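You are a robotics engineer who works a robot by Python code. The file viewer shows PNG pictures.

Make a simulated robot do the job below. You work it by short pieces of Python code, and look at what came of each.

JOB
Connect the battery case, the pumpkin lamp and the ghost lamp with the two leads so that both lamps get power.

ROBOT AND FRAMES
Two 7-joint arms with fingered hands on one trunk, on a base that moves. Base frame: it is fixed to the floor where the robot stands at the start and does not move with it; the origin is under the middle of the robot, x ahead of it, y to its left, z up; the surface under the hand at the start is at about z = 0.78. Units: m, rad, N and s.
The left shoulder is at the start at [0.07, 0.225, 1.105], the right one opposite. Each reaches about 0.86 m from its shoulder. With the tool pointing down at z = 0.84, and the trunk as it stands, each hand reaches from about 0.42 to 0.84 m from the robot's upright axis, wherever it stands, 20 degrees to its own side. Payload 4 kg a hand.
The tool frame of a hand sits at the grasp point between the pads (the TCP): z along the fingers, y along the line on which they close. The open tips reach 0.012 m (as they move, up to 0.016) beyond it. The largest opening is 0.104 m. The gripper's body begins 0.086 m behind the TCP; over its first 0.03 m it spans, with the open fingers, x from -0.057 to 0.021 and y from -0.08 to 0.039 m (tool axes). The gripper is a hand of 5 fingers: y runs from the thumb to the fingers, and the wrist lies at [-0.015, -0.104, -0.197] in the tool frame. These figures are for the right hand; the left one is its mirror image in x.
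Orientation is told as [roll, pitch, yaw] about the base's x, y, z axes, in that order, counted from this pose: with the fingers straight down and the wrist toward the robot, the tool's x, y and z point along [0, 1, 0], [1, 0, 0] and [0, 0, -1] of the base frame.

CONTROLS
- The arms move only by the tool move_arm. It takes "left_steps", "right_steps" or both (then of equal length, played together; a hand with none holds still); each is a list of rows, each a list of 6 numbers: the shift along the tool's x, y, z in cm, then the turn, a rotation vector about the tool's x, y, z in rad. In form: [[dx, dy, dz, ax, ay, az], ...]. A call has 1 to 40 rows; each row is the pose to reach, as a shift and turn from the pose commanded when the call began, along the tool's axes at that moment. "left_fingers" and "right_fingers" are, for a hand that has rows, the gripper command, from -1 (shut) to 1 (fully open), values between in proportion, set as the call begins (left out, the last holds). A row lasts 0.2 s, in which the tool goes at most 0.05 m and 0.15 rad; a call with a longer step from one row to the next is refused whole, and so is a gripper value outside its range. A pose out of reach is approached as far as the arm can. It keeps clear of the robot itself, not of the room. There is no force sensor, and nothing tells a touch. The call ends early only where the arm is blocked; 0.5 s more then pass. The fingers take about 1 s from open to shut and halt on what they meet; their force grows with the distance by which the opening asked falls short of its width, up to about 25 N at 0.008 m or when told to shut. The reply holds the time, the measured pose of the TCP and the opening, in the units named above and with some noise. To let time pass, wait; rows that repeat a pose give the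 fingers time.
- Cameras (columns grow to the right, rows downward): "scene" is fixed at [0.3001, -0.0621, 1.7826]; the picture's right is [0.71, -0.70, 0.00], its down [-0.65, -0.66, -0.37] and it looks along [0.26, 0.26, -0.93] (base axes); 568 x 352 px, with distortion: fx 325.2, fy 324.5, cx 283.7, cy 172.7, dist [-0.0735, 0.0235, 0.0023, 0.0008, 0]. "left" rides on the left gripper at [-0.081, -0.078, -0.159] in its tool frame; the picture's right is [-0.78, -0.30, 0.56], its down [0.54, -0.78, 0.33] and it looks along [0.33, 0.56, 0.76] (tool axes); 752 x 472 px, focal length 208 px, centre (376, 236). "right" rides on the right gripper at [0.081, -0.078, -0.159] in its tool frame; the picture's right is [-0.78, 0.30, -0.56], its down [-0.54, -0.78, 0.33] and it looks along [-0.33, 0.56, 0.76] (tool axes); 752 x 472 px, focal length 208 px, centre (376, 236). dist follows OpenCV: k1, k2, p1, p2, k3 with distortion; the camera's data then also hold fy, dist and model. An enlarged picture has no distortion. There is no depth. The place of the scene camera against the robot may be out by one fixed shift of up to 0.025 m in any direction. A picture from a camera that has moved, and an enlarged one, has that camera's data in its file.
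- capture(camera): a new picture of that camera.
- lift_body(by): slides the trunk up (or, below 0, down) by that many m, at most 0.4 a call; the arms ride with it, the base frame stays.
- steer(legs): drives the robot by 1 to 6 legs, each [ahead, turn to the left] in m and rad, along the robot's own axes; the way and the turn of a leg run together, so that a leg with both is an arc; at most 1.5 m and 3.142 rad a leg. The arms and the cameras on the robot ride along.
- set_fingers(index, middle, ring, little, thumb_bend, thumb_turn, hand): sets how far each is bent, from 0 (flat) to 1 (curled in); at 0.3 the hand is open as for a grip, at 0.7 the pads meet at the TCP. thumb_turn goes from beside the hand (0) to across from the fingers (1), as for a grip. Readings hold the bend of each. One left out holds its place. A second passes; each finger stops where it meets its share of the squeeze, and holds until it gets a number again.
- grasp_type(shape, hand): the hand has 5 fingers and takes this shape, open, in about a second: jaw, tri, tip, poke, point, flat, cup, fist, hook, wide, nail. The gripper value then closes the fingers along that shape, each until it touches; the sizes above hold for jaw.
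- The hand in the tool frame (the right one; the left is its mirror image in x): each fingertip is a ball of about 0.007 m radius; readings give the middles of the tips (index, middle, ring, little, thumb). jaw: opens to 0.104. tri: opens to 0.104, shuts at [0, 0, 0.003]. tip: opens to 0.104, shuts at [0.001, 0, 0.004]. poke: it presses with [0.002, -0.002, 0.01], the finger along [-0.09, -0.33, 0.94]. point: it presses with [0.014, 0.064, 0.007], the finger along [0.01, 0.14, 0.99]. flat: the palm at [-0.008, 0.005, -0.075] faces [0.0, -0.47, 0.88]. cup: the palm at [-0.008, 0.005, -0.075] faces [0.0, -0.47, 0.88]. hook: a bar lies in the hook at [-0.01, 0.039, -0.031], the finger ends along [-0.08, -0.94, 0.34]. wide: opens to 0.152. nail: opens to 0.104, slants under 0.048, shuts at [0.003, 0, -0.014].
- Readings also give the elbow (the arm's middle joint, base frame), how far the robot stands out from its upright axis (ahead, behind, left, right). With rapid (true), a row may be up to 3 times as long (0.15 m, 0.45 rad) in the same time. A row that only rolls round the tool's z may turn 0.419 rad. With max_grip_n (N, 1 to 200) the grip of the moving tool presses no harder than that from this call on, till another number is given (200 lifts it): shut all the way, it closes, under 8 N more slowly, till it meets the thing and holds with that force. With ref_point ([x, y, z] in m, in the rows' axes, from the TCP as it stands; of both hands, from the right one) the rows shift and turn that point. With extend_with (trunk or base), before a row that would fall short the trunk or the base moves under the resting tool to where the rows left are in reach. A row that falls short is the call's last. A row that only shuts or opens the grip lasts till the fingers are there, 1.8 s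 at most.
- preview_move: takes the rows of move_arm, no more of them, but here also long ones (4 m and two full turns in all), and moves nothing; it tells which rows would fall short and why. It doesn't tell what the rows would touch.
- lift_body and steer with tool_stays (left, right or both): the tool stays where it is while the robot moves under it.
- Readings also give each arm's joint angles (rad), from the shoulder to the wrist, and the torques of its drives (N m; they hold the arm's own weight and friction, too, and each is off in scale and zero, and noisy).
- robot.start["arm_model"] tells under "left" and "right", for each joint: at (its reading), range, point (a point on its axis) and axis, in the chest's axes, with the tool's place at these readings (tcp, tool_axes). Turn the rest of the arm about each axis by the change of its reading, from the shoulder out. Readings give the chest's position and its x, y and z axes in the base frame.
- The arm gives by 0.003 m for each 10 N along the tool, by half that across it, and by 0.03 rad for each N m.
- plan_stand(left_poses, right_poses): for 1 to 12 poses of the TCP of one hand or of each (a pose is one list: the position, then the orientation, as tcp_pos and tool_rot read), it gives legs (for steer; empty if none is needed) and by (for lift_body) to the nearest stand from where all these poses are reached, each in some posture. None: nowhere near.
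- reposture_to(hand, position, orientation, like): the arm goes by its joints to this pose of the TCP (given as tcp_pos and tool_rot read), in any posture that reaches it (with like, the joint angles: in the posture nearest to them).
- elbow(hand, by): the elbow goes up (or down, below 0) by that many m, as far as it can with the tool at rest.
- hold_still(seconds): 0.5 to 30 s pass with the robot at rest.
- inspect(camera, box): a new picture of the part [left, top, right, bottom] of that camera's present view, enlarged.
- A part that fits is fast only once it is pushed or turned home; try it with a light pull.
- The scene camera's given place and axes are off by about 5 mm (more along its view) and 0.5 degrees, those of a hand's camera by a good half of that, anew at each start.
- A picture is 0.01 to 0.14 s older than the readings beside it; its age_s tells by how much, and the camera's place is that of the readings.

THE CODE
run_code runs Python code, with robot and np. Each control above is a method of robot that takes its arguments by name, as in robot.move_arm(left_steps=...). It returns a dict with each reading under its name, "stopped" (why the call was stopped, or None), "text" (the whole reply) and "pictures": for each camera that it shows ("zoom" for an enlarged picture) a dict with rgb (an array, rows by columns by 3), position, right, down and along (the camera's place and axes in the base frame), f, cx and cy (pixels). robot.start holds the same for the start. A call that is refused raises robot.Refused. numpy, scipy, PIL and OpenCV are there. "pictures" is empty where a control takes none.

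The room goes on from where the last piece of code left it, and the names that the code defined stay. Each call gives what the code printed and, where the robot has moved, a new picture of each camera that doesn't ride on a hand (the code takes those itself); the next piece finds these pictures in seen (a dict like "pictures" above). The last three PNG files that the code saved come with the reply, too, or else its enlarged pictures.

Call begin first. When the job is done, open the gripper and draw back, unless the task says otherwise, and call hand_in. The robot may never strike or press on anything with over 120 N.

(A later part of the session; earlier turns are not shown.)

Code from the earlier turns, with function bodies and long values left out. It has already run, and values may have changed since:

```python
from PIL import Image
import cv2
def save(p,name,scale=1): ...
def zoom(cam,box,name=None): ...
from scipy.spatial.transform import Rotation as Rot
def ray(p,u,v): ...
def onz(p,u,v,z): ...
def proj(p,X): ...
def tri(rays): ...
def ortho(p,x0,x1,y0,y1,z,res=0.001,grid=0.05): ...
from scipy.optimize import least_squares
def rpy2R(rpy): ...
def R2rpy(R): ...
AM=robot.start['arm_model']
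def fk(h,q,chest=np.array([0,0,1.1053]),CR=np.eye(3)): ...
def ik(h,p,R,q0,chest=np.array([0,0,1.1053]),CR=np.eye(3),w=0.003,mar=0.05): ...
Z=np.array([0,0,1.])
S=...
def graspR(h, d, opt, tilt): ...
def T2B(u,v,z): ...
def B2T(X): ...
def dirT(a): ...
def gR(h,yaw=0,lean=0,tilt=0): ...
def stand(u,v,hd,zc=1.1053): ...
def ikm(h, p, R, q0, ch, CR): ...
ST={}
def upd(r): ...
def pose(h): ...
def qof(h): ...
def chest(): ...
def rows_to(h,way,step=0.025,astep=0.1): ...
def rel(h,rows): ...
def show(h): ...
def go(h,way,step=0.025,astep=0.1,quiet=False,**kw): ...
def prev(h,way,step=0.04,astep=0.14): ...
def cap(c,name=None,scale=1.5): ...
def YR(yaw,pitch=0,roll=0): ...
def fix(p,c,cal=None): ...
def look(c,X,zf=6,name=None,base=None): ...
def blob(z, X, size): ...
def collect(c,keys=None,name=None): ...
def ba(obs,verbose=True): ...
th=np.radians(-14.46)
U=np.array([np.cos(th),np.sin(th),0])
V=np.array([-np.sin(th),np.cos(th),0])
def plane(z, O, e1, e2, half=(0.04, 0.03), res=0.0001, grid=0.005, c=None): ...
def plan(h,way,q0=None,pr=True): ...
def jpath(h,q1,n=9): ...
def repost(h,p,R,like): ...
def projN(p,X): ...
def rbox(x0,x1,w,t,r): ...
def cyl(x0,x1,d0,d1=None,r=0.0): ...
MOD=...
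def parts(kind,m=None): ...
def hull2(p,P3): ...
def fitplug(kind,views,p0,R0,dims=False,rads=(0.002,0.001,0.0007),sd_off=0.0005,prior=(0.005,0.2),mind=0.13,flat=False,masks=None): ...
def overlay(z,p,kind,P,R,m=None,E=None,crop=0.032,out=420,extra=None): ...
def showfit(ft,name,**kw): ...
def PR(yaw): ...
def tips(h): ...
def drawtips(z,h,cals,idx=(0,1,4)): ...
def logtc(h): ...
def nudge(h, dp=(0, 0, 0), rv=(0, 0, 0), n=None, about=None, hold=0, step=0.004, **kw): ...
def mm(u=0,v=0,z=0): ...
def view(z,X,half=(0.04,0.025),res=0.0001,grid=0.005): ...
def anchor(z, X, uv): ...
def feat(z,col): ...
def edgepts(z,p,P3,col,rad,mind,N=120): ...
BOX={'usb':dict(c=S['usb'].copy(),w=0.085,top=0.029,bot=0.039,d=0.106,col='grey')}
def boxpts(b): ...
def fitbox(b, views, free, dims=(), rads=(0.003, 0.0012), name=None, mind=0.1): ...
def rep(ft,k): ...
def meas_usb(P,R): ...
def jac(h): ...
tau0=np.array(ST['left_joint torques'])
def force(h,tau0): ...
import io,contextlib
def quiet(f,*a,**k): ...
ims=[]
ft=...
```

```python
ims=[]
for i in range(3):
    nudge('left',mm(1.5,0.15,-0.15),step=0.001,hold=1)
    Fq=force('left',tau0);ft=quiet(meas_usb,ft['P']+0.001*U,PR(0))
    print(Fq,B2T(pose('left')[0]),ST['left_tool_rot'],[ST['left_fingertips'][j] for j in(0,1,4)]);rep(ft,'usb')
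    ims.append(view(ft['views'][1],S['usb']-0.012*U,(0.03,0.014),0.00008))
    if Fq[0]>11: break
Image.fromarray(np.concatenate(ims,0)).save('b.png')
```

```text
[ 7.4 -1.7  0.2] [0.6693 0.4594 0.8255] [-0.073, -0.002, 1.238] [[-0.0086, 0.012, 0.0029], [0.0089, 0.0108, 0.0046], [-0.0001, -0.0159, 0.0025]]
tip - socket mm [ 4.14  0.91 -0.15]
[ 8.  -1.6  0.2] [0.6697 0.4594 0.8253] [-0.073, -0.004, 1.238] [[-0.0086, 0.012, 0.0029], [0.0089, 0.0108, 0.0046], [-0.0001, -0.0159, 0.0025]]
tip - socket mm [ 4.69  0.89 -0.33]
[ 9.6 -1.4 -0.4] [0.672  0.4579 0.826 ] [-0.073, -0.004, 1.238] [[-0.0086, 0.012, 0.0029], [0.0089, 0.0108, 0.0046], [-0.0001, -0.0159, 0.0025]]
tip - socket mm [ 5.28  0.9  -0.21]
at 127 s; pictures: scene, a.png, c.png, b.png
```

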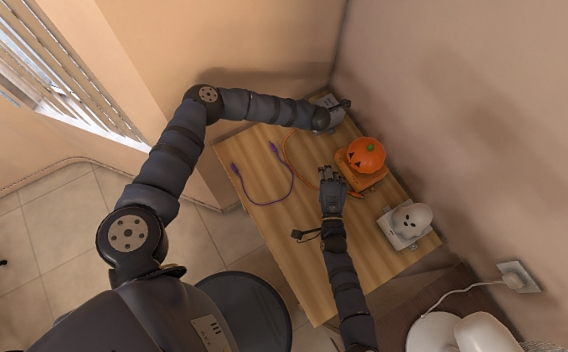

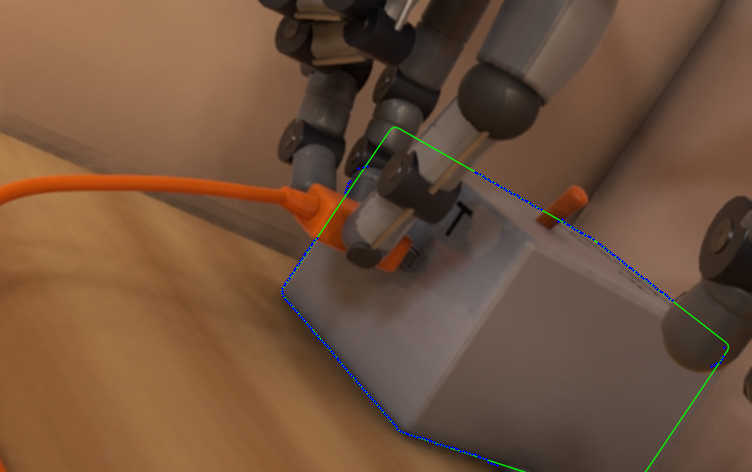

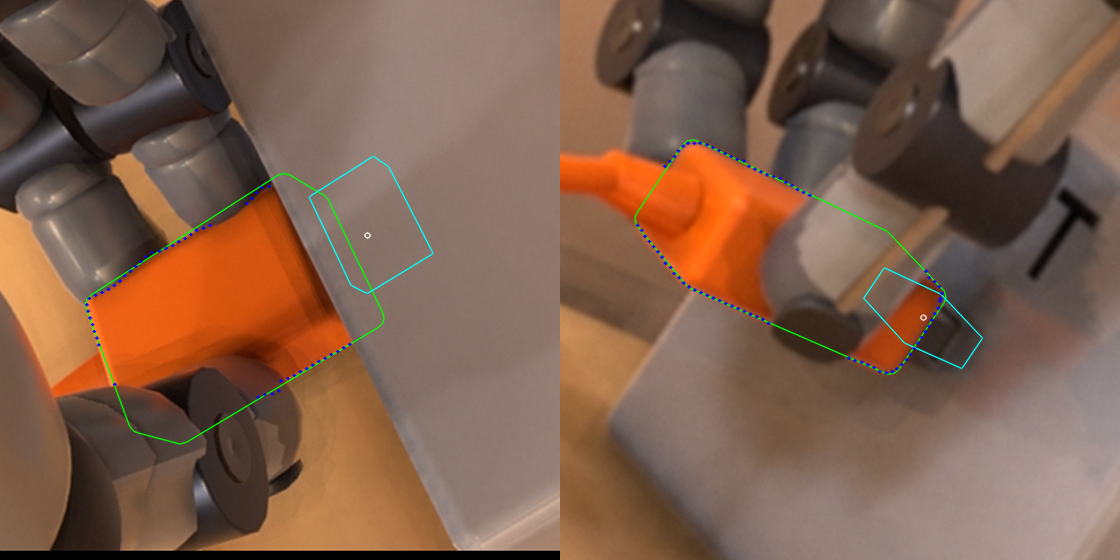

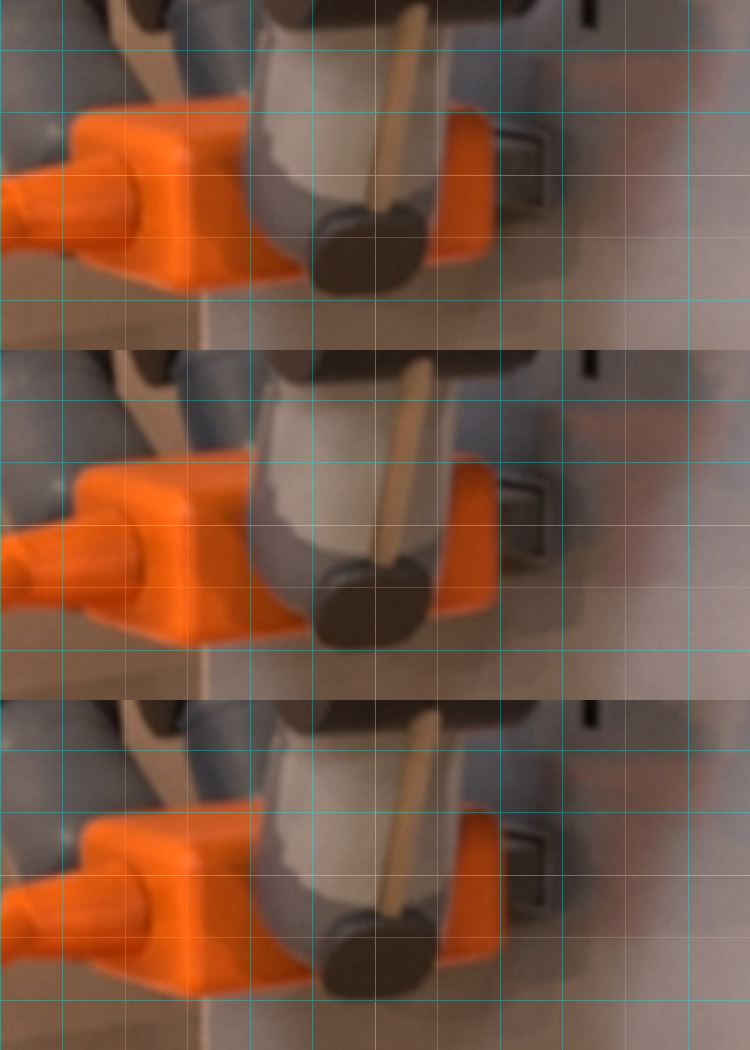

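```python
def side_usb():
    zr=look('right',S['usb']-0.01*U,6);_,(zra,)=quiet(fitbox,BOX['usb'],[zr],[True])
    return view(zra,S['usb']-0.012*U,(0.03,0.014),0.00008)
ims=[]
for i in range(4):
    nudge('left',mm(1.5,0.1,0),step=0.001,hold=1)
    Fq=force('left',tau0)
    print(Fq,B2T(pose('left')[0]),ST['left_tool_rot'],[ST['left_fingertips'][j] for j in(0,1,4)])
    ims.append(side_usb())
    if Fq[0]>15: break
Image.fromarray(np.concatenate(ims,0)).save('b.png');z=look('left',S['usb']-0.02*U,5,'a.png')
```

```text
[ 9.3 -1.   1. ] [0.6741 0.4581 0.8253] [-0.075, 0.0, 1.234] [[-0.0091, 0.0114, 0.0041], [0.0089, 0.0108, 0.0046], [-0.0009, -0.0168, 0.004]]
[10.7 -0.1 -0. ] [0.6742 0.4582 0.8251] [-0.077, 0.0, 1.235] [[-0.0091, 0.0114, 0.0041], [0.0089, 0.0108, 0.0046], [-0.0009, -0.0168, 0.004]]
[13.3  0.  -0.9] [0.6745 0.4581 0.8252] [-0.077, 0.0, 1.235] [[-0.0091, 0.0114, 0.0041], [0.0089, 0.0108, 0.0046], [-0.0009, -0.0168, 0.004]]
[16.7  0.9 -1.9] [0.6749 0.4587 0.8267] [-0.076, 0.001, 1.237] [[-0.0085, 0.0117, 0.0035], [0.009, 0.0105, 0.0026], [0.0002, -0.016, 0.0032]]
at 130 s; pictures: scene, b.png, a.png
```

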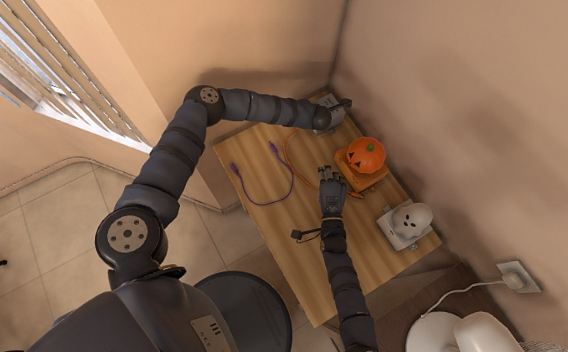

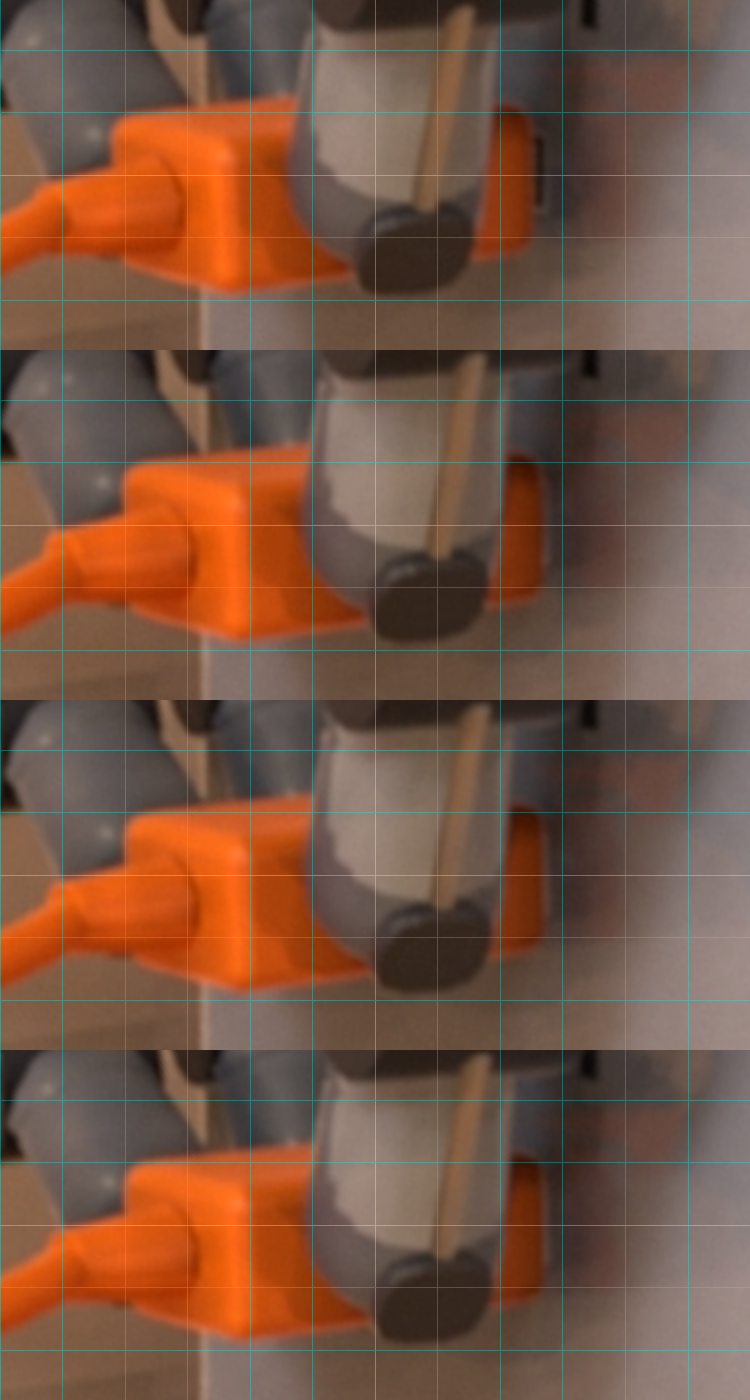

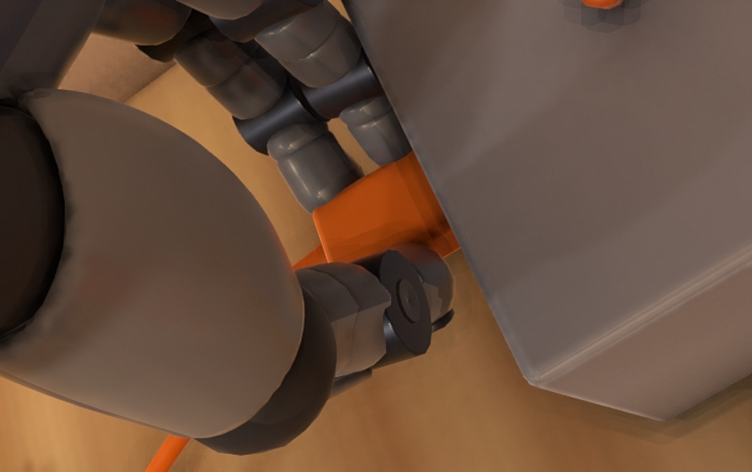

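```python
ims=[]
for s in [5,3,2,1.5,1.5,1.5,1.5]:
    nudge('left',mm(-s,0,0),step=0.0015,hold=1);Fq=force('left',tau0);print(s,Fq,B2T(pose('left')[0]))
    if Fq[0]<-1.5: break
ims.append(side_usb())
nudge('left',mm(1.5,0,0),hold=1);print(force('left',tau0))
nudge('left',n=4,left_fingers=-0.35)
ims.append(side_usb())
nudge('left',mm(-4,0,50),step=0.008)
ims.append(side_usb())
Image.fromarray(np.concatenate(ims,0)).save('b.png');z=look('left',S['usb']-0.02*U,5,'a.png')
```

```text
5 [ 8.7 -0.  -0.9] [0.6743 0.4572 0.8257]
3 [ 2.1 -0.2  0.5] [0.6736 0.4574 0.8263]
2 [-0.2  0.5  1.2] [0.6735 0.4576 0.8262]
1.5 [-3.7  0.8  1. ] [0.6733 0.4575 0.8261]
[-2.9  0.7  3. ]
at 138 s; pictures: scene, b.png, a.png
```

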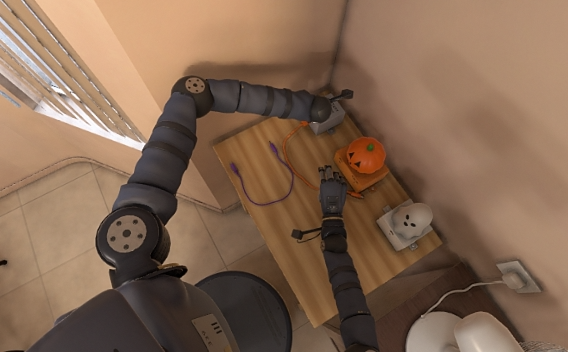

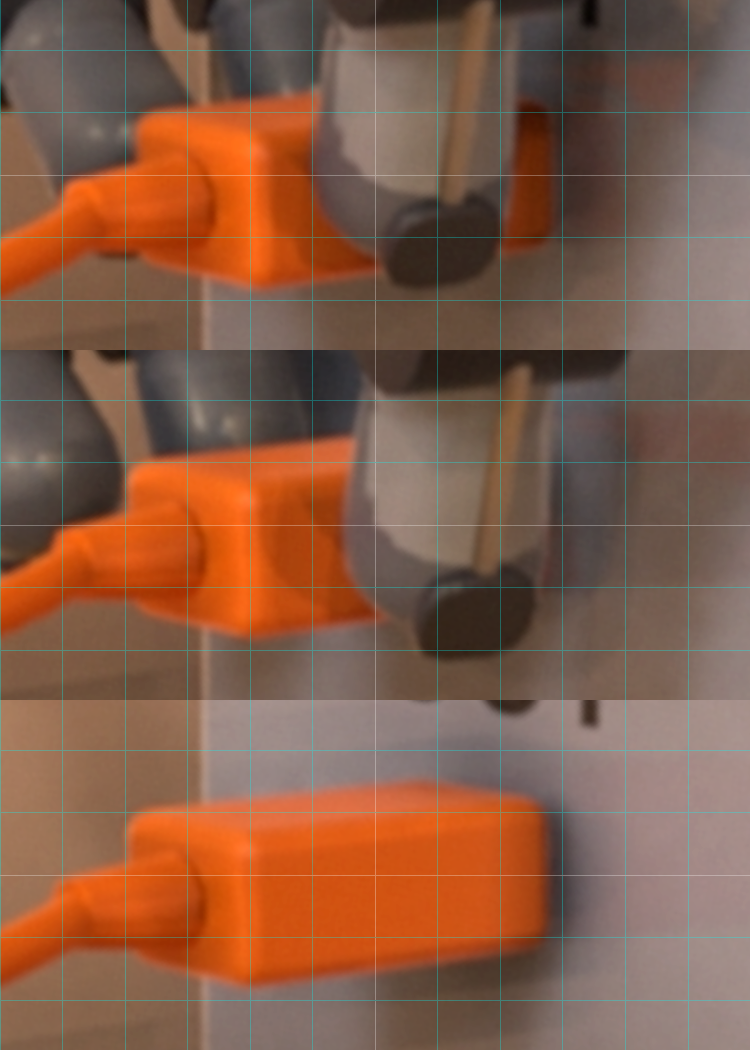

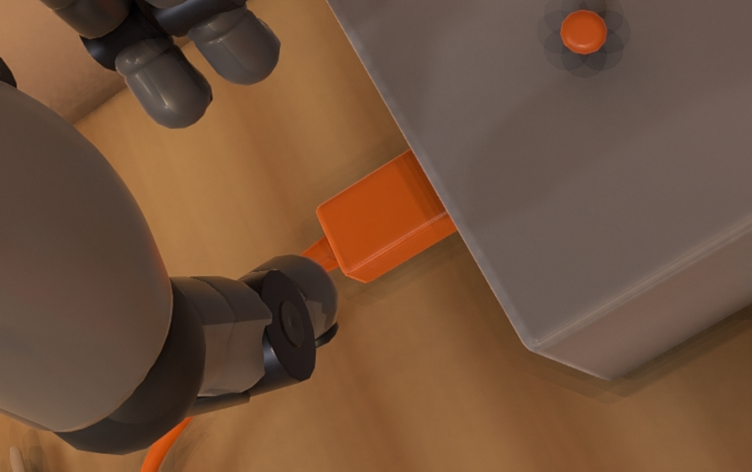

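```python
c=cap('left');cu=B2T(fix(c,'left')['position']);print(cu)
nudge('left',T2B(0.6895-cu[0],0,0),step=0.01)
z=look('left',S['usb']-0.01*U,6);print(B2T(fix(z,'left')['position']))
Image.fromarray(plane(z,S['usb']+0.005*Z,U,V,(0.04,0.025),0.00008)).save('a.png')
cap('left','left.png')
```

```text
[0.728  0.3744 1.041 ]
[0.6885 0.3732 1.041 ]
at 139 s; pictures: scene, a.png, left.png
```

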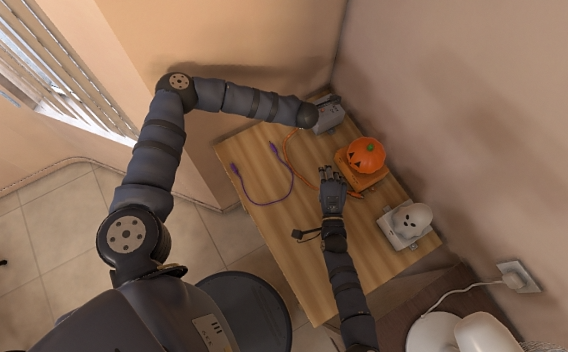

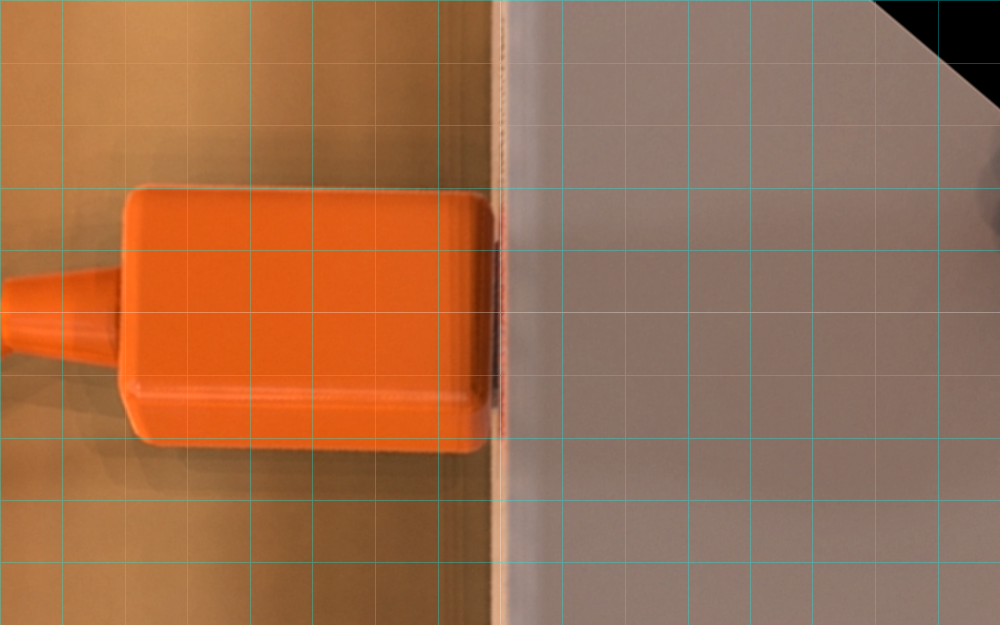

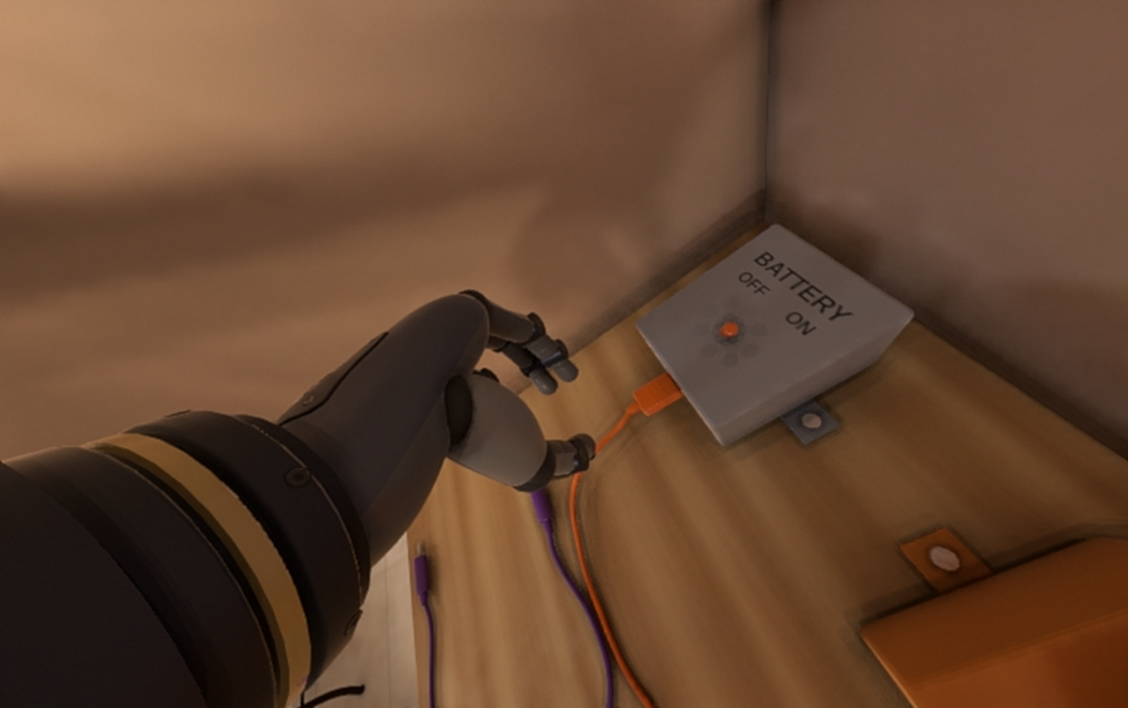

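```python
go('right',[(T2B(0.56,0.10,0.92),YR(0.6,-0.8)),(T2B(0.55,0.02,0.98),YR(0.2,-0.45))],step=0.025,astep=0.1)
go('left',[(T2B(0.60,0.42,0.96),gR('left',-0.4)),(T2B(0.56,0.38,1.0),gR('left',-1.0))])
def orthoT(p,c,z=0.785,u0=0.33,u1=0.78,v0=-0.15,v1=0.6,res=0.0007):
    p=dict(p);p['cam']=c
    im=plane(p,T2B((u0+u1)/2,(v0+v1)/2,z),-V,U,((v1-v0)/2,(u1-u0)/2),res,0)
    ov=im.copy()
    for u in np.arange(np.ceil(u0/.05)*.05,u1,.05):
        r=int((u1-u)/res);cv2.line(ov,(0,r),(im.shape[1],r),(0,255,255),1);[cv2.putText(q,'%.2f'%u,(2,r-2),0,0.4,(255,255,255),1) for q in(im,ov)]
    for v in np.arange(np.ceil(v0/.05)*.05,v1,.05):
        cc=int((v1-v)/res);cv2.line(ov,(cc,0),(cc,im.shape[0]),(0,255,255),1);[cv2.putText(q,'%.2f'%v,(cc+2,12),0,0.4,(255,255,255),1) for q in(im,ov)]
    return cv2.addWeighted(im,0.75,ov,0.25,0)
Image.fromarray(orthoT(cap('left'),'left')).save('a.png');Image.fromarray(orthoT(cap('right'),'right')).save('b.png')
```

```text
err mm [-2.6385  0.7352  1.4   ] rad [-0.0004  0.002   0.0024]
right T [0.5474 0.0207 0.9814] rpy [0.0, -0.448, -0.05] q [ 1.03  0.33 -1.43  2.16  0.03 -1.6   1.32] elbT [ 0.396 -0.333  1.051] gap 0.0177 chest z 1.2098
STOPPED: stopped in row 10 (left hand): the arm was blocked; the commanded pose is now the measured one
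!! short [ 0.0155  0.0148 -0.0149] [0.0041 0.0008 0.2486] ['stopped in row 10 (left hand): the arm was blocked; the commanded pose is now the measured one']
left T [0.5755 0.3948 0.9851] rpy [0.004, -0.001, 0.567] q [ 1.64  1.33 -1.74  2.05  0.88 -1.5   1.64] elbT [0.258 0.527 1.209] gap 0.0331 chest z 1.2092
at 145 s; pictures: scene, a.png, b.png
```

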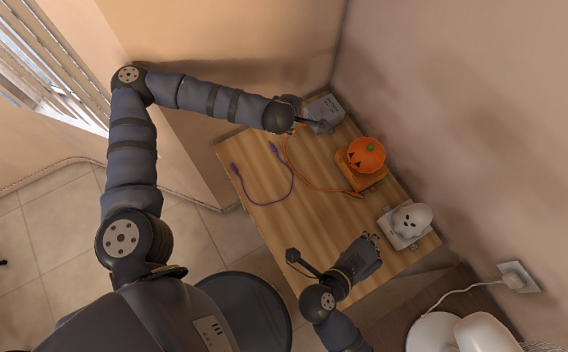

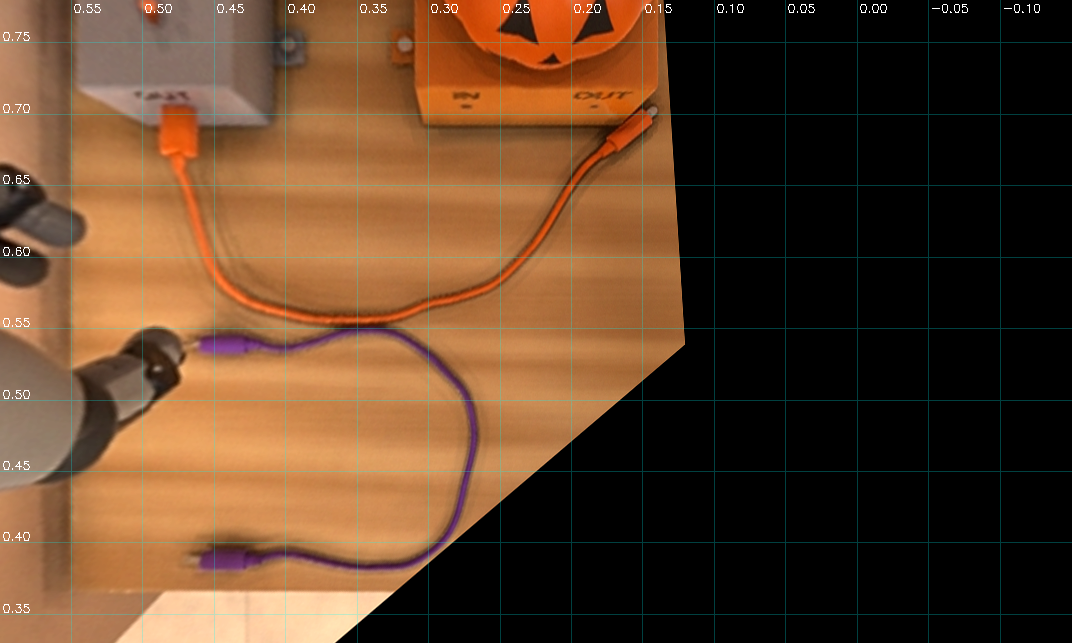

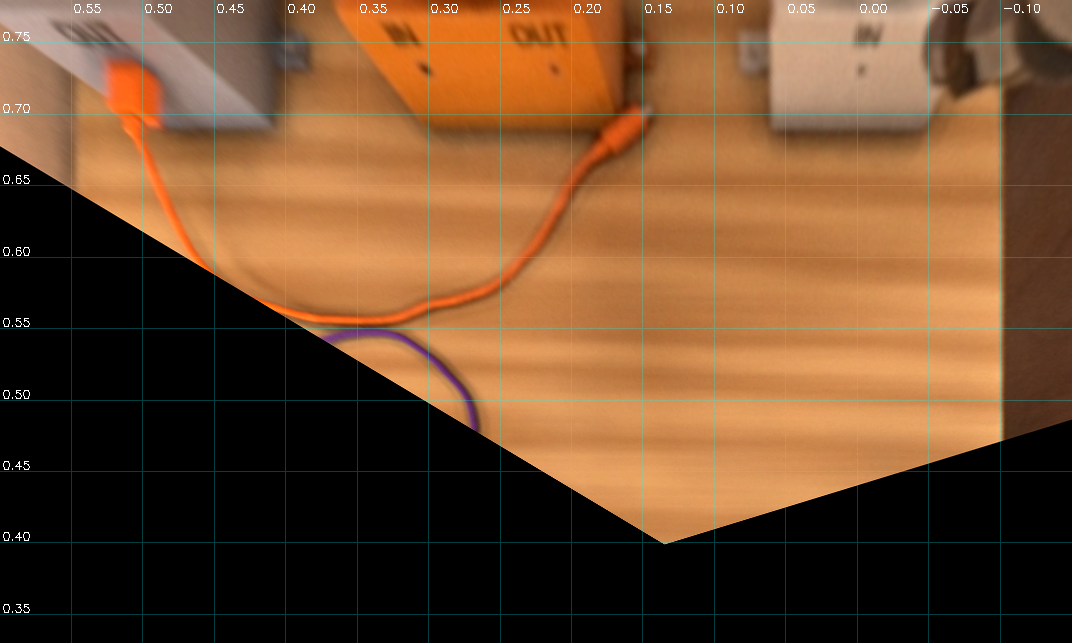

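```python
print(ST['left_joint torques'])
nudge('left',mm(25,-60,0),step=0.01);show('left');print(ST['left_joint torques'])
def simpath(h,rows,q=None):
    ch,CR=chest();q=(qof(h) if q is None else q).copy();rg=np.array(AM[h]['range']);out=[]
    for p,R in rows:
        for it in range(6):
            pp,RR,P=fk(h,q,ch,CR);e=np.r_[p-pp,0.3*Rot.from_matrix(R@RR.T).as_rotvec()];J=np.zeros((6,7))
            for i in range(7):
                dq=q.copy();dq[i]+=1e-4;p2,R2,_=fk(h,dq,ch,CR);J[:,i]=np.r_[p2-pp,0.3*Rot.from_matrix(R2@RR.T).as_rotvec()]/1e-4
            act=np.ones(7)
            for _ in range(2):
                Ja=J*act;dq=Ja.T@np.linalg.solve(Ja@Ja.T+1e-5*np.eye(6),e)
                bad=((q+dq)<rg[:,0]+0.01)|((q+dq)>rg[:,1]-0.01)
                if not bad.any(): break
                act[bad]=0
            q=np.clip(q+dq,rg[:,0]+0.01,rg[:,1]-0.01)
            if np.linalg.norm(e)<5e-4: break
        out.append((q.copy(),fk(h,q,ch,CR)[2],np.linalg.norm(e)))
    return out
def clear(X):
    # distance of a point (table frame) to walls, table, cabinet, fan
    u,v,z=X
    def bx(lo,hi): return np.linalg.norm(np.maximum(0,np.maximum(np.array(lo)-X,X-np.array(hi))))
    dw=bx((0.275,0.578,0),(2,2,3));a=np.array([0.275,0.578]);b=np.array([-0.21,1.17]);t=np.clip((X[:2]-a)@(b-a)/((b-a)@(b-a)),0,1)
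    return {'wall':min(dw,np.linalg.norm(X[:2]-a-t*(b-a))),'back':0.87-u,'table':bx((0.365,-0.105,0),(0.86,0.56,0.781)),'cab':bx((0.43,-0.9,0),(0.87,-0.14,0.865)),
            'fan':min(bx((0.47,-0.58,0.86),(0.85,-0.40,1.27)),bx((0.53,-0.42,0.86),(0.72,-0.22,1.16)))}
def armclear(P):
    best=(9,'')
    for a,b in[(P[1],P[3]),(P[3],P[5])]:
        for s in np.linspace(0,1,6):
            for k,dv in clear(B2T(a+(b-a)*s)).items():
                if dv<best[0]: best=(dv,k)
    return best
def go(h,way,step=0.025,astep=0.1,quiet=False,lim=0.08,chunk=8,**kw):
    rows=rows_to(h,way,step,astep)
    sim=simpath(h,rows);cl=min(armclear(P) for _,P,_ in sim);c0=armclear(fk(h,qof(h),*chest())[2])
    if cl[0]<min(lim,c0[0]-0.003):
        print('!! not moved: predicted clearance',cl,'elbow',[B2T(P[3]).round(2) for _,P,_ in sim[::3]]);return False
    while rows:
        part,rows=rows[:chunk],rows[chunk:]
        r=upd(robot.move_arm(**{h+'_steps':rel(h,part)},**kw))
        p,R=pose(h);e=p-part[-1][0];ea=Rot.from_matrix(R@part[-1][1].T).as_rotvec()
        if r.get('stopped') or np.linalg.norm(e)>0.005 or np.linalg.norm(ea)>0.03:
            print('!! short',B2T(e),ea,[l for l in r['text'].split('\n') if 'short' in l or 'row' in l]);show(h);return False
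        if rows:
            c2=min(armclear(P) for _,P,_ in simpath(h,rows[:chunk]))
            if c2[0]<min(lim,c0[0]-0.003): print('!! halted: clearance',c2);show(h);return False
    if not quiet: print('err mm',(B2T(e)*1000).round(1),'pred elb',B2T(sim[-1][1][3]).round(3),'clear %.3f %s'%cl);show(h)
    return True
go('left',[(T2B(0.60,0.27,1.0),gR('left',-0.9))])
```

```text
[8.49, -0.1, 7.16, -0.89, -0.75, -0.03, 0.02]
left T [0.6012 0.3353 0.9842] rpy [0.002, -0.002, 0.572] q [ 1.61  1.14 -1.71  2.    0.9  -1.59  1.76] elbT [0.316 0.502 1.214] gap 0.0331 chest z 1.2095
[10.49, -1.17, 7.15, -0.85, -0.81, -0.05, -0.04]
err mm [-1.4  0.4  0.6] pred elb [0.346 0.48  1.219] clear 0.083 wall
left T [0.5986 0.2704 1.0006] rpy [-0.001, 0.004, 0.411] q [ 1.67  1.03 -1.72  2.06  0.96 -1.61  1.75] elbT [0.343 0.479 1.221] gap 0.0331 chest z 1.2058
at 147 s; pictures: scene
```

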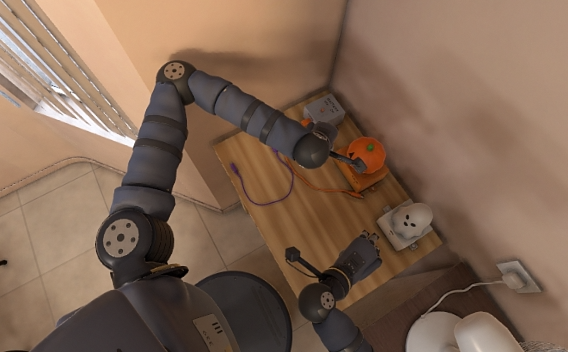

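```python
for k in S: print(k,B2T(S[k]))
print(B2T([*ST['robot x, y, heading'][:2],0]),ST['robot x, y, heading'][2]-th)
tests=[('right','pout',S['pout']-0.018*U,gR('right',0,-0.5)),('right','pout-back',S['pout']-0.07*U,gR('right',0,-0.5)),('right','gin',S['gin']-0.018*U,gR('right',0,-0.45)),
('right','pick p1',T2B(0.538,0.443,0.792),gR('right',1.57)),('right','pick mid',T2B(0.5,0.15,0.792),gR('right',1.0)),('right','pick p2',T2B(0.44,0.31,0.792),gR('right',1.8)),
('left','pin',S['pin']-0.018*U,gR('left',0,0.5)),('left','pick barrel',T2B(0.62,0.22,0.792),gR('left',-0.6))]
for st in [(0.064,0,0.2),(0.064,0,0.45),(0.064,0,0.7),(0.07,0.1,0.3),(0.07,0.1,0.55)]:
  for zc in [1.21]:
    ch,CR=stand(*st,zc);print(st,zc)
    for h,k,p,R in tests:
        q,e,m=ikm(h,p,R,np.array([1.3,0.5,-1.5,1.5,0.6,-1.6,1.8]),ch,CR);P=fk(h,q,ch,CR)[2]
        print('   ',h,k,q.round(2),'e%.2f m%.2f'%(e,m),'elb',B2T(P[3]).round(2),'%.2f %s'%armclear(P))
```

```text
usb [0.6926 0.4539 0.8207]
pin [0.6927 0.2741 0.8209]
pout [0.6927 0.194  0.8209]
gin [0.6926 0.0039 0.821 ]
[ 0.0631 -0.0031  0.    ] -0.04962539016161993
(0.064, 0, 0.2) 1.21
    right pout [ 1.28 -0.37 -1.56  0.21  1.3  -1.42  2.39] e0.05 m0.03 elb [ 0.43 -0.01  1.12] 0.22 back
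    right pout-back [ 1.19 -0.16 -1.43  0.76  1.11 -1.57  2.7 ] e0.00 m0.24 elb [ 0.46 -0.08  1.09] 0.16 fan
    right gin [ 1.24  0.35 -1.53  1.17  1.21 -1.55  2.62] e0.00 m0.38 elb [ 0.49 -0.24  1.11] 0.03 fan
    right pick p1 [ 1.02 -0.39 -1.57  0.89  0.37 -1.22  1.66] e1.14 m0.01 elb [ 0.4  -0.01  1.05] 0.22 table
    right pick mid [ 1.33 -0.15 -2.03  1.43  0.98 -1.65  2.52] e0.00 m0.25 elb [ 0.47 -0.08  1.13] 0.15 fan
    right pick p2 [ 0.86 -0.33 -1.57  1.19  0.22 -1.51  1.54] e0.00 m0.07 elb [ 0.38 -0.04  1.01] 0.19 cab
    left pin [ 1.16  0.28 -1.26  0.87  1.02 -1.51  1.94] e0.00 m0.50 elb [0.37 0.37 1.09] 0.21 back
    left pick barrel [ 1.23  0.3  -1.76  1.38  0.69 -1.51  2.06] e0.00 m0.50 elb [0.37 0.37 1.1 ] 0.21 wall
(0.064, 0, 0.45) 1.21
    right pout [ 1.13  0.19 -1.23  0.92  1.01 -1.63  2.7 ] e0.00 m0.30 elb [ 0.51 -0.08  1.08] 0.14 fan
    right pout-back [ 0.96  0.2  -1.04  1.18  0.83 -1.79  2.8 ] e0.00 m0.20 elb [ 0.49 -0.1   1.03] 0.13 fan
    right gin [ 1.08  0.74 -1.33  1.48  1.15 -1.61  2.74] e0.00 m0.27 elb [ 0.52 -0.26  1.09] 0.01 fan
    right pick p1 [ 1.1  -0.39 -1.57  0.64  0.49 -1.28  1.7 ] e0.46 m0.01 elb [0.4  0.07 1.08] 0.21 wall
    right pick mid [ 1.39  0.11 -2.08  1.65  1.05 -1.66  2.73] e0.00 m0.27 elb [ 0.52 -0.05  1.14] 0.16 fan
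    right pick p2 [ 1.09 -0.08 -1.75  1.43  0.48 -1.57  1.88] e0.00 m0.32 elb [ 0.46 -0.01  1.05] 0.21 table
    left pin [ 1.29 -0.29 -1.55  0.17  1.27 -1.31  1.63] e0.10 m0.12 elb [0.35 0.26 1.12] 0.22 back
    left pick barrel [ 1.1  -0.05 -1.57  1.07  0.49 -1.48  1.78] e0.00 m0.35 elb [0.31 0.33 1.06] 0.21 table
(0.064, 0, 0.7) 1.21
    right pout [ 0.93  0.57 -0.99  1.29  0.96 -1.73  2.83] e0.00 m0.18 elb [ 0.55 -0.1   1.05] 0.12 fan
    right pout-back [ 0.72  0.49 -0.74  1.49  0.76 -1.91  2.86] e0.00 m0.10 elb [ 0.51 -0.1   1.  ] 0.12 fan
    right gin [ 0.67  1.08 -0.9   1.7   1.1  -1.65  2.78] e0.00 m0.22 elb [ 0.53 -0.27  1.08] 0.00 fan
    right pick p1 [ 1.15 -0.23 -1.57  0.63  0.58 -1.37  1.76] e0.00 m0.17 elb [0.42 0.13 1.08] 0.15 wall
    right pick mid [ 1.33  0.44 -2.02  1.86  0.99 -1.75  2.86] e0.00 m0.14 elb [ 0.57 -0.03  1.13] 0.17 fan
    right pick p2 [ 1.35  0.13 -2.02  1.66  0.74 -1.51  2.26] e0.00 m0.50 elb [0.52 0.06 1.13] 0.21 table
    left pin [ 1.27 -0.39 -1.57  0.38  1.2  -1.26  1.72] e0.61 m0.01 elb [0.28 0.29 1.12] 0.27 table
    left pick barrel [ 1.06 -0.39 -1.57  0.75  0.43 -1.32  1.61] e0.10 m0.01 elb [0.26 0.27 1.06] 0.21 table
(0.07, 0.1, 0.3) 1.21
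    right pout [ 1.15  0.28 -1.37  1.12  1.11 -1.6   2.69] e0.00 m0.31 elb [ 0.51 -0.08  1.08] 0.14 fan
    right pout-back [ 1.04  0.33 -1.27  1.36  1.02 -1.71  2.82] e0.00 m0.18 elb [ 0.49 -0.1   1.05] 0.13 fan
    right gin [ 1.14  0.78 -1.43  1.49  1.17 -1.55  2.6 ] e0.00 m0.40 elb [ 0.48 -0.24  1.11] 0.04 fan
    right pick p1 [ 1.04 -0.39 -1.57  0.79  0.41 -1.39  1.66] e0.06 m0.01 elb [0.41 0.12 1.06] 0.16 wall
    right pick mid [ 1.36  0.23 -2.08  1.86  0.89 -1.69  2.7 ] e0.00 m0.30 elb [ 0.52 -0.05  1.13] 0.17 fan
    right pick p2 [ 1.17  0.01 -1.91  1.71  0.5  -1.57  1.98] e0.00 m0.41 elb [0.49 0.01 1.07] 0.21 table
    left pin [ 1.27 -0.04 -1.56  0.7   1.23 -1.42  2.06] e0.00 m0.36 elb [0.38 0.4  1.11] 0.18 wall
    left pick barrel [ 1.19 -0.08 -1.77  1.14  0.7  -1.56  2.06] e0.00 m0.32 elb [0.37 0.38 1.09] 0.20 wall
(0.07, 0.1, 0.55) 1.21
    right pout [ 0.97  0.66 -1.14  1.44  1.06 -1.68  2.8 ] e0.00 m0.20 elb [ 0.54 -0.1   1.06] 0.12 fan
    right pout-back [ 0.81  0.65 -0.99  1.63  0.96 -1.8   2.9 ] e0.00 m0.10 elb [ 0.52 -0.11  1.03] 0.11 fan
    right gin [ 0.74  1.13 -1.02  1.71  1.13 -1.57  2.64] e0.00 m0.36 elb [ 0.5  -0.25  1.1 ] 0.03 fan
    right pick p1 [ 1.11 -0.05 -1.63  1.12  0.53 -1.52  1.87] e0.00 m0.35 elb [0.48 0.13 1.06] 0.15 wall
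    right pick mid [ 1.26  0.54 -2.01  2.05  0.81 -1.81  2.81] e0.00 m0.20 elb [ 0.56 -0.04  1.11] 0.18 fan
    right pick p2 [ 1.35  0.18 -2.09  1.9   0.64 -1.55  2.32] e0.00 m0.46 elb [0.54 0.08 1.13] 0.21 table
    left pin [ 1.26 -0.39 -1.57  0.42  1.19 -1.34  1.9 ] e0.30 m0.01 elb [0.33 0.35 1.12] 0.22 wall
    left pick barrel [ 1.02 -0.39 -1.57  0.84  0.4  -1.49  1.78] e0.08 m0.01 elb [0.3  0.34 1.05] 0.21 table
at 147 s; pictures: none, as the robot has not moved
```

```python
def ikc(h,p,R,q0,want=0.13):
    ch,CR=chest();rg=np.array(AM[h]['range'])
    def f(q):
        pp,RR,P=fk(h,q,ch,CR);m=np.minimum(q-rg[:,0],rg[:,1]-q)
        return np.r_[(pp-p)*10,3*Rot.from_matrix(RR@R.T).as_rotvec(),0.1*np.maximum(0,0.4-m),0.002*(q-q0),1.0*max(0,want-armclear(P)[0])]
    s=least_squares(f,np.clip(q0,rg[:,0]+.02,rg[:,1]-.02),bounds=(rg[:,0]+.01,rg[:,1]-.01),max_nfev=60);q=s.x;P=fk(h,q,ch,CR)[2]
    print(h,B2T(p).round(3),q.round(2),'e%.3f m%.2f'%(np.linalg.norm(s.fun[:6]),np.minimum(q-rg[:,0],rg[:,1]-q).min()),'elb',B2T(P[3]).round(2),'wr',B2T(P[5]).round(2),'%.3f %s'%armclear(P))
    return q
q=qof('left')
for p,R in [(T2B(0.58,0.30,0.95),YR(0.3)),(T2B(0.538,0.443,0.86),YR(0)),(T2B(0.538,0.443,0.792),YR(0)),(T2B(0.55,0.25,0.83),YR(-0.4)),(T2B(0.57,0.03,0.80),YR(-0.9))]: q=ikc('left',p,R,q)
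P1=T2B(0.538,0.458,0.786)
zl=look('left',P1,6);zr=look('right',P1,6);zs=look('scene',P1,6,'b.png')
print(zr is None)
f1=fitplug('jack',[zl],P1,PR(1.57),dims=True,flat=True,rads=(0.004,0.002,0.0008),prior=(0.002,0.2),sd_off=0.0002);showfit(f1,'a.png',out=560)
```

```text
left [0.58 0.3  0.95] [ 2.19  1.09 -2.52  2.14  0.86 -1.02  1.63] e0.005 m0.04 elb [0.3  0.5  1.29] wr [0.48 0.28 1.15] 0.080 wall
left [0.538 0.443 0.86 ] [ 1.68  1.6  -2.17  1.91  0.94 -0.56  0.72] e0.003 m0.40 elb [0.17 0.55 1.2 ] wr [0.43 0.46 1.06] 0.066 wall
left [0.538 0.443 0.792] [-0.23  0.79  0.23  1.78  0.78 -1.    0.06] e0.001 m0.73 elb [0.12 0.46 0.98] wr [0.43 0.46 0.99] 0.120 wall
left [0.55 0.25 0.83] [ 0.03  0.68 -0.12  2.03  0.69 -1.23  0.04] e0.000 m0.48 elb [0.18 0.42 0.95] wr [0.46 0.3  1.03] 0.182 wall
left [0.57 0.03 0.8 ] [ 0.38  0.33 -0.59  1.77  0.62 -1.25 -0.2 ] e0.000 m0.73 elb [0.28 0.31 0.92] wr [0.52 0.12 1.  ] 0.158 table
True
Traceback (most recent call last):
  File "code48", line 15, in <module>
    f1=fitplug('jack',[zl],P1,PR(1.57),dims=True,flat=True,rads=(0.004,0.002,0.0008),prior=(0.002,0.2),sd_off=0.0002);showfit(f1,'a.png',out=560)
  File "code22", line 59, in fitplug
    s=least_squares(f,x,x_scale=np.r_[[1e-3]*3,[0.05]*3,[1e-3]*(2*n+len(dk))],diff_step=None,max_nfev=40);x=s.x
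  File "code22", line 56, in f
    res=np.concatenate(res);res=np.sign(res)*np.sqrt(np.log1p(res**2))*0.5
ValueError: need at least one array to concatenate
at 147 s; pictures: b.png
```

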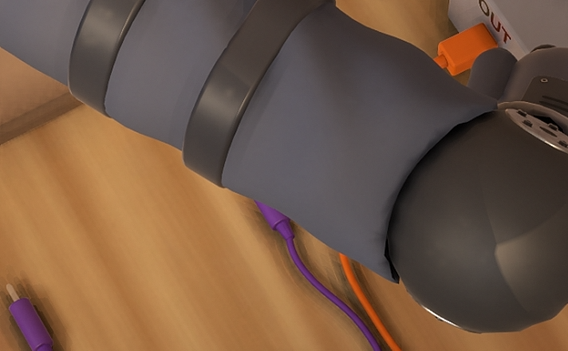

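```python
upd(robot.elbow(hand='left',by=-0.13));show('left')
go('left',[(T2B(0.59,0.27,0.93),YR(0.2,-0.15))])
upd(robot.elbow(hand='left',by=-0.10));show('left')
```

```text
left T [0.6    0.2707 1.0005] rpy [0.001, 0.006, 0.413] q [ 0.96  0.91 -0.85  2.06  0.66 -1.92  1.45] elbT [0.339 0.459 1.098] gap 0.0331 chest z 1.208
!! not moved: predicted clearance (np.float64(0.07220293586343822), 'wall') elbow [array([0.33, 0.47, 1.09]), array([0.28, 0.5 , 1.1 ])]
left T [0.5999 0.2704 1.0005] rpy [-0.001, 0.006, 0.413] q [ 0.8   0.79 -0.62  2.06  0.51 -2.01  1.3 ] elbT [0.34  0.436 1.054] gap 0.0331 chest z 1.2085
at 150 s; pictures: scene
```

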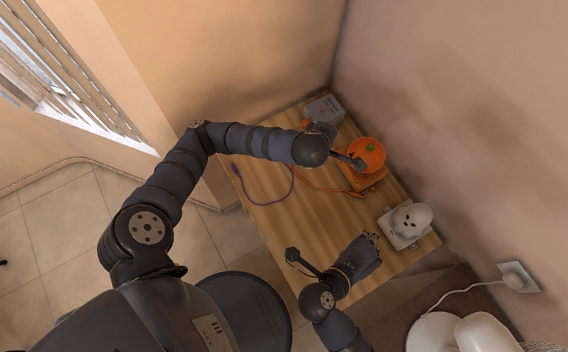

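```python
go('left',[(T2B(0.60,0.27,0.93),YR(0.3,-0.1))])
upd(robot.elbow(hand='left',by=-0.08));show('left')
go('left',[(T2B(0.57,0.32,0.88),YR(0.1,0))])
upd(robot.elbow(hand='left',by=-0.03));show('left')
go('left',[(T2B(0.54,0.43,0.84),YR(0,0))],left_fingers=-0.45)
zl=look('left',P1,6);cap('left','left.png')
f1=fitplug('jack',[zl],P1,PR(1.57),dims=True,flat=True,rads=(0.004,0.002,0.0008),prior=(0.002,0.2),sd_off=0.0002);showfit(f1,'a.png',out=560)
```

```text
err mm [0.7 0.4 0.6] pred elb [0.277 0.475 1.048] clear 0.103 wall
left T [0.6007 0.2704 0.9306] rpy [0.002, -0.099, 0.044] q [ 0.56  0.96 -0.66  2.12  0.43 -1.52  1.13] elbT [0.277 0.474 1.049] gap 0.0331 chest z 1.2085
left T [0.6004 0.2706 0.9307] rpy [0.001, -0.104, 0.046] q [ 0.34  0.69 -0.32  2.12  0.26 -1.62  0.83] elbT [0.261 0.415 0.973] gap 0.0331 chest z 1.2087
err mm [-0.  -0.5 -0.5] pred elb [0.2   0.465 0.996] clear 0.136 wall
left T [0.57   0.3195 0.8795] rpy [-0.003, -0.001, -0.152] q [ 0.1   0.86 -0.15  2.07  0.55 -1.34  0.63] elbT [0.198 0.464 0.996] gap 0.0331 chest z 1.2086
left T [0.5705 0.32   0.8793] rpy [-0.003, -0.001, -0.15] q [ 0.08  0.76 -0.07  2.07  0.5  -1.4   0.53] elbT [0.195 0.443 0.973] gap 0.0331 chest z 1.2084
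err mm [-1.  -0.8 -1. ] pred elb [0.128 0.482 1.01 ] clear 0.113 wall
left T [0.539  0.4292 0.839 ] rpy [0.004, -0.006, -0.254] q [-0.25  0.9   0.22  1.9   0.8  -1.06  0.2 ] elbT [0.128 0.481 1.008] gap 0.0268 chest z 1.2084
front T [0.5403 0.457  0.7866] yaw 1.573 pitch(up) 0.000 roll -0.000 off [-0.   -0.02] {'L': np.float64(0.0279), 'w': np.float64(0.01), 'l': 0.009, 'tw': 0.0035}
at 157 s; pictures: scene, left.png, a.png
```

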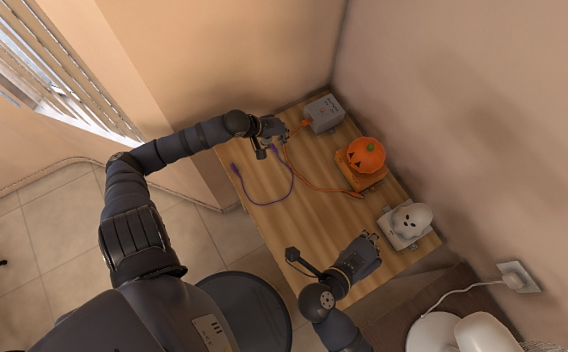

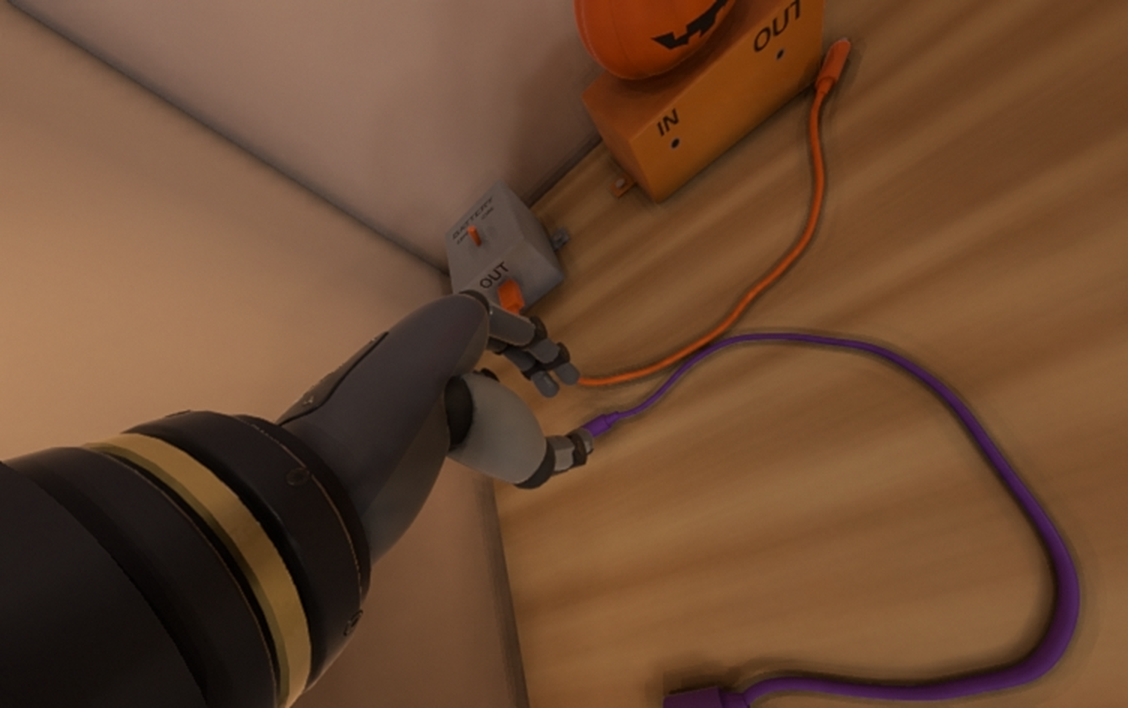

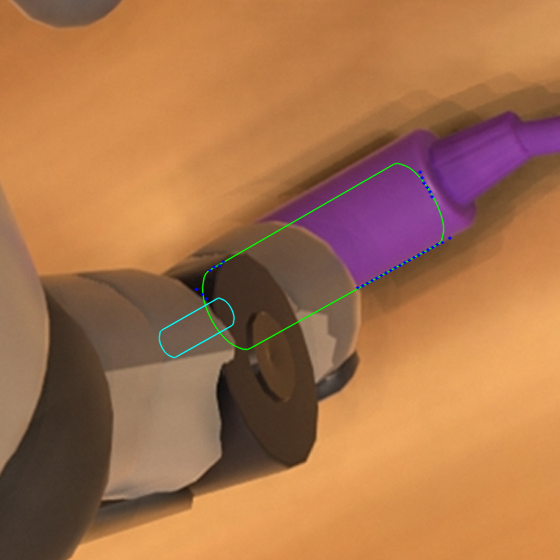

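```python
go('right',[(T2B(0.56,0.10,0.90),YR(0.9,-0.8))])
nudge('left',mm(-18,0,0),step=0.01)
MOD['jack'].update(L=0.030,w=0.012)
zl=look('left',P1,6);zr=look('right',P1,6)
f1=fitplug('jack',[zl,zr],T2B(0.542,0.455,0.7866),PR(1.57),dims=True,flat=True,rads=(0.004,0.003,0.002,0.0008),prior=(0.003,0.2),sd_off=0.001);showfit(f1,'a.png',out=560)
cap('right','right.png')
```

```text
err mm [-1.1  0.6  1.4] pred elb [ 0.344 -0.37   1.006] clear 0.100 fan
right T [0.5589 0.1006 0.9014] rpy [0.0, -0.796, 0.647] q [ 0.83  0.45 -1.49  1.81 -0.58 -0.41  1.5 ] elbT [ 0.342 -0.369  1.006] gap 0.0177 chest z 1.208
front T [0.541  0.4571 0.7866] yaw 1.564 pitch(up) -0.006 roll -0.001 off [-0.53  0.54 -0.23  1.13] {'L': np.float64(0.0304), 'w': np.float64(0.0122), 'l': 0.009, 'tw': 0.0035}
at 159 s; pictures: scene, a.png, right.png
```

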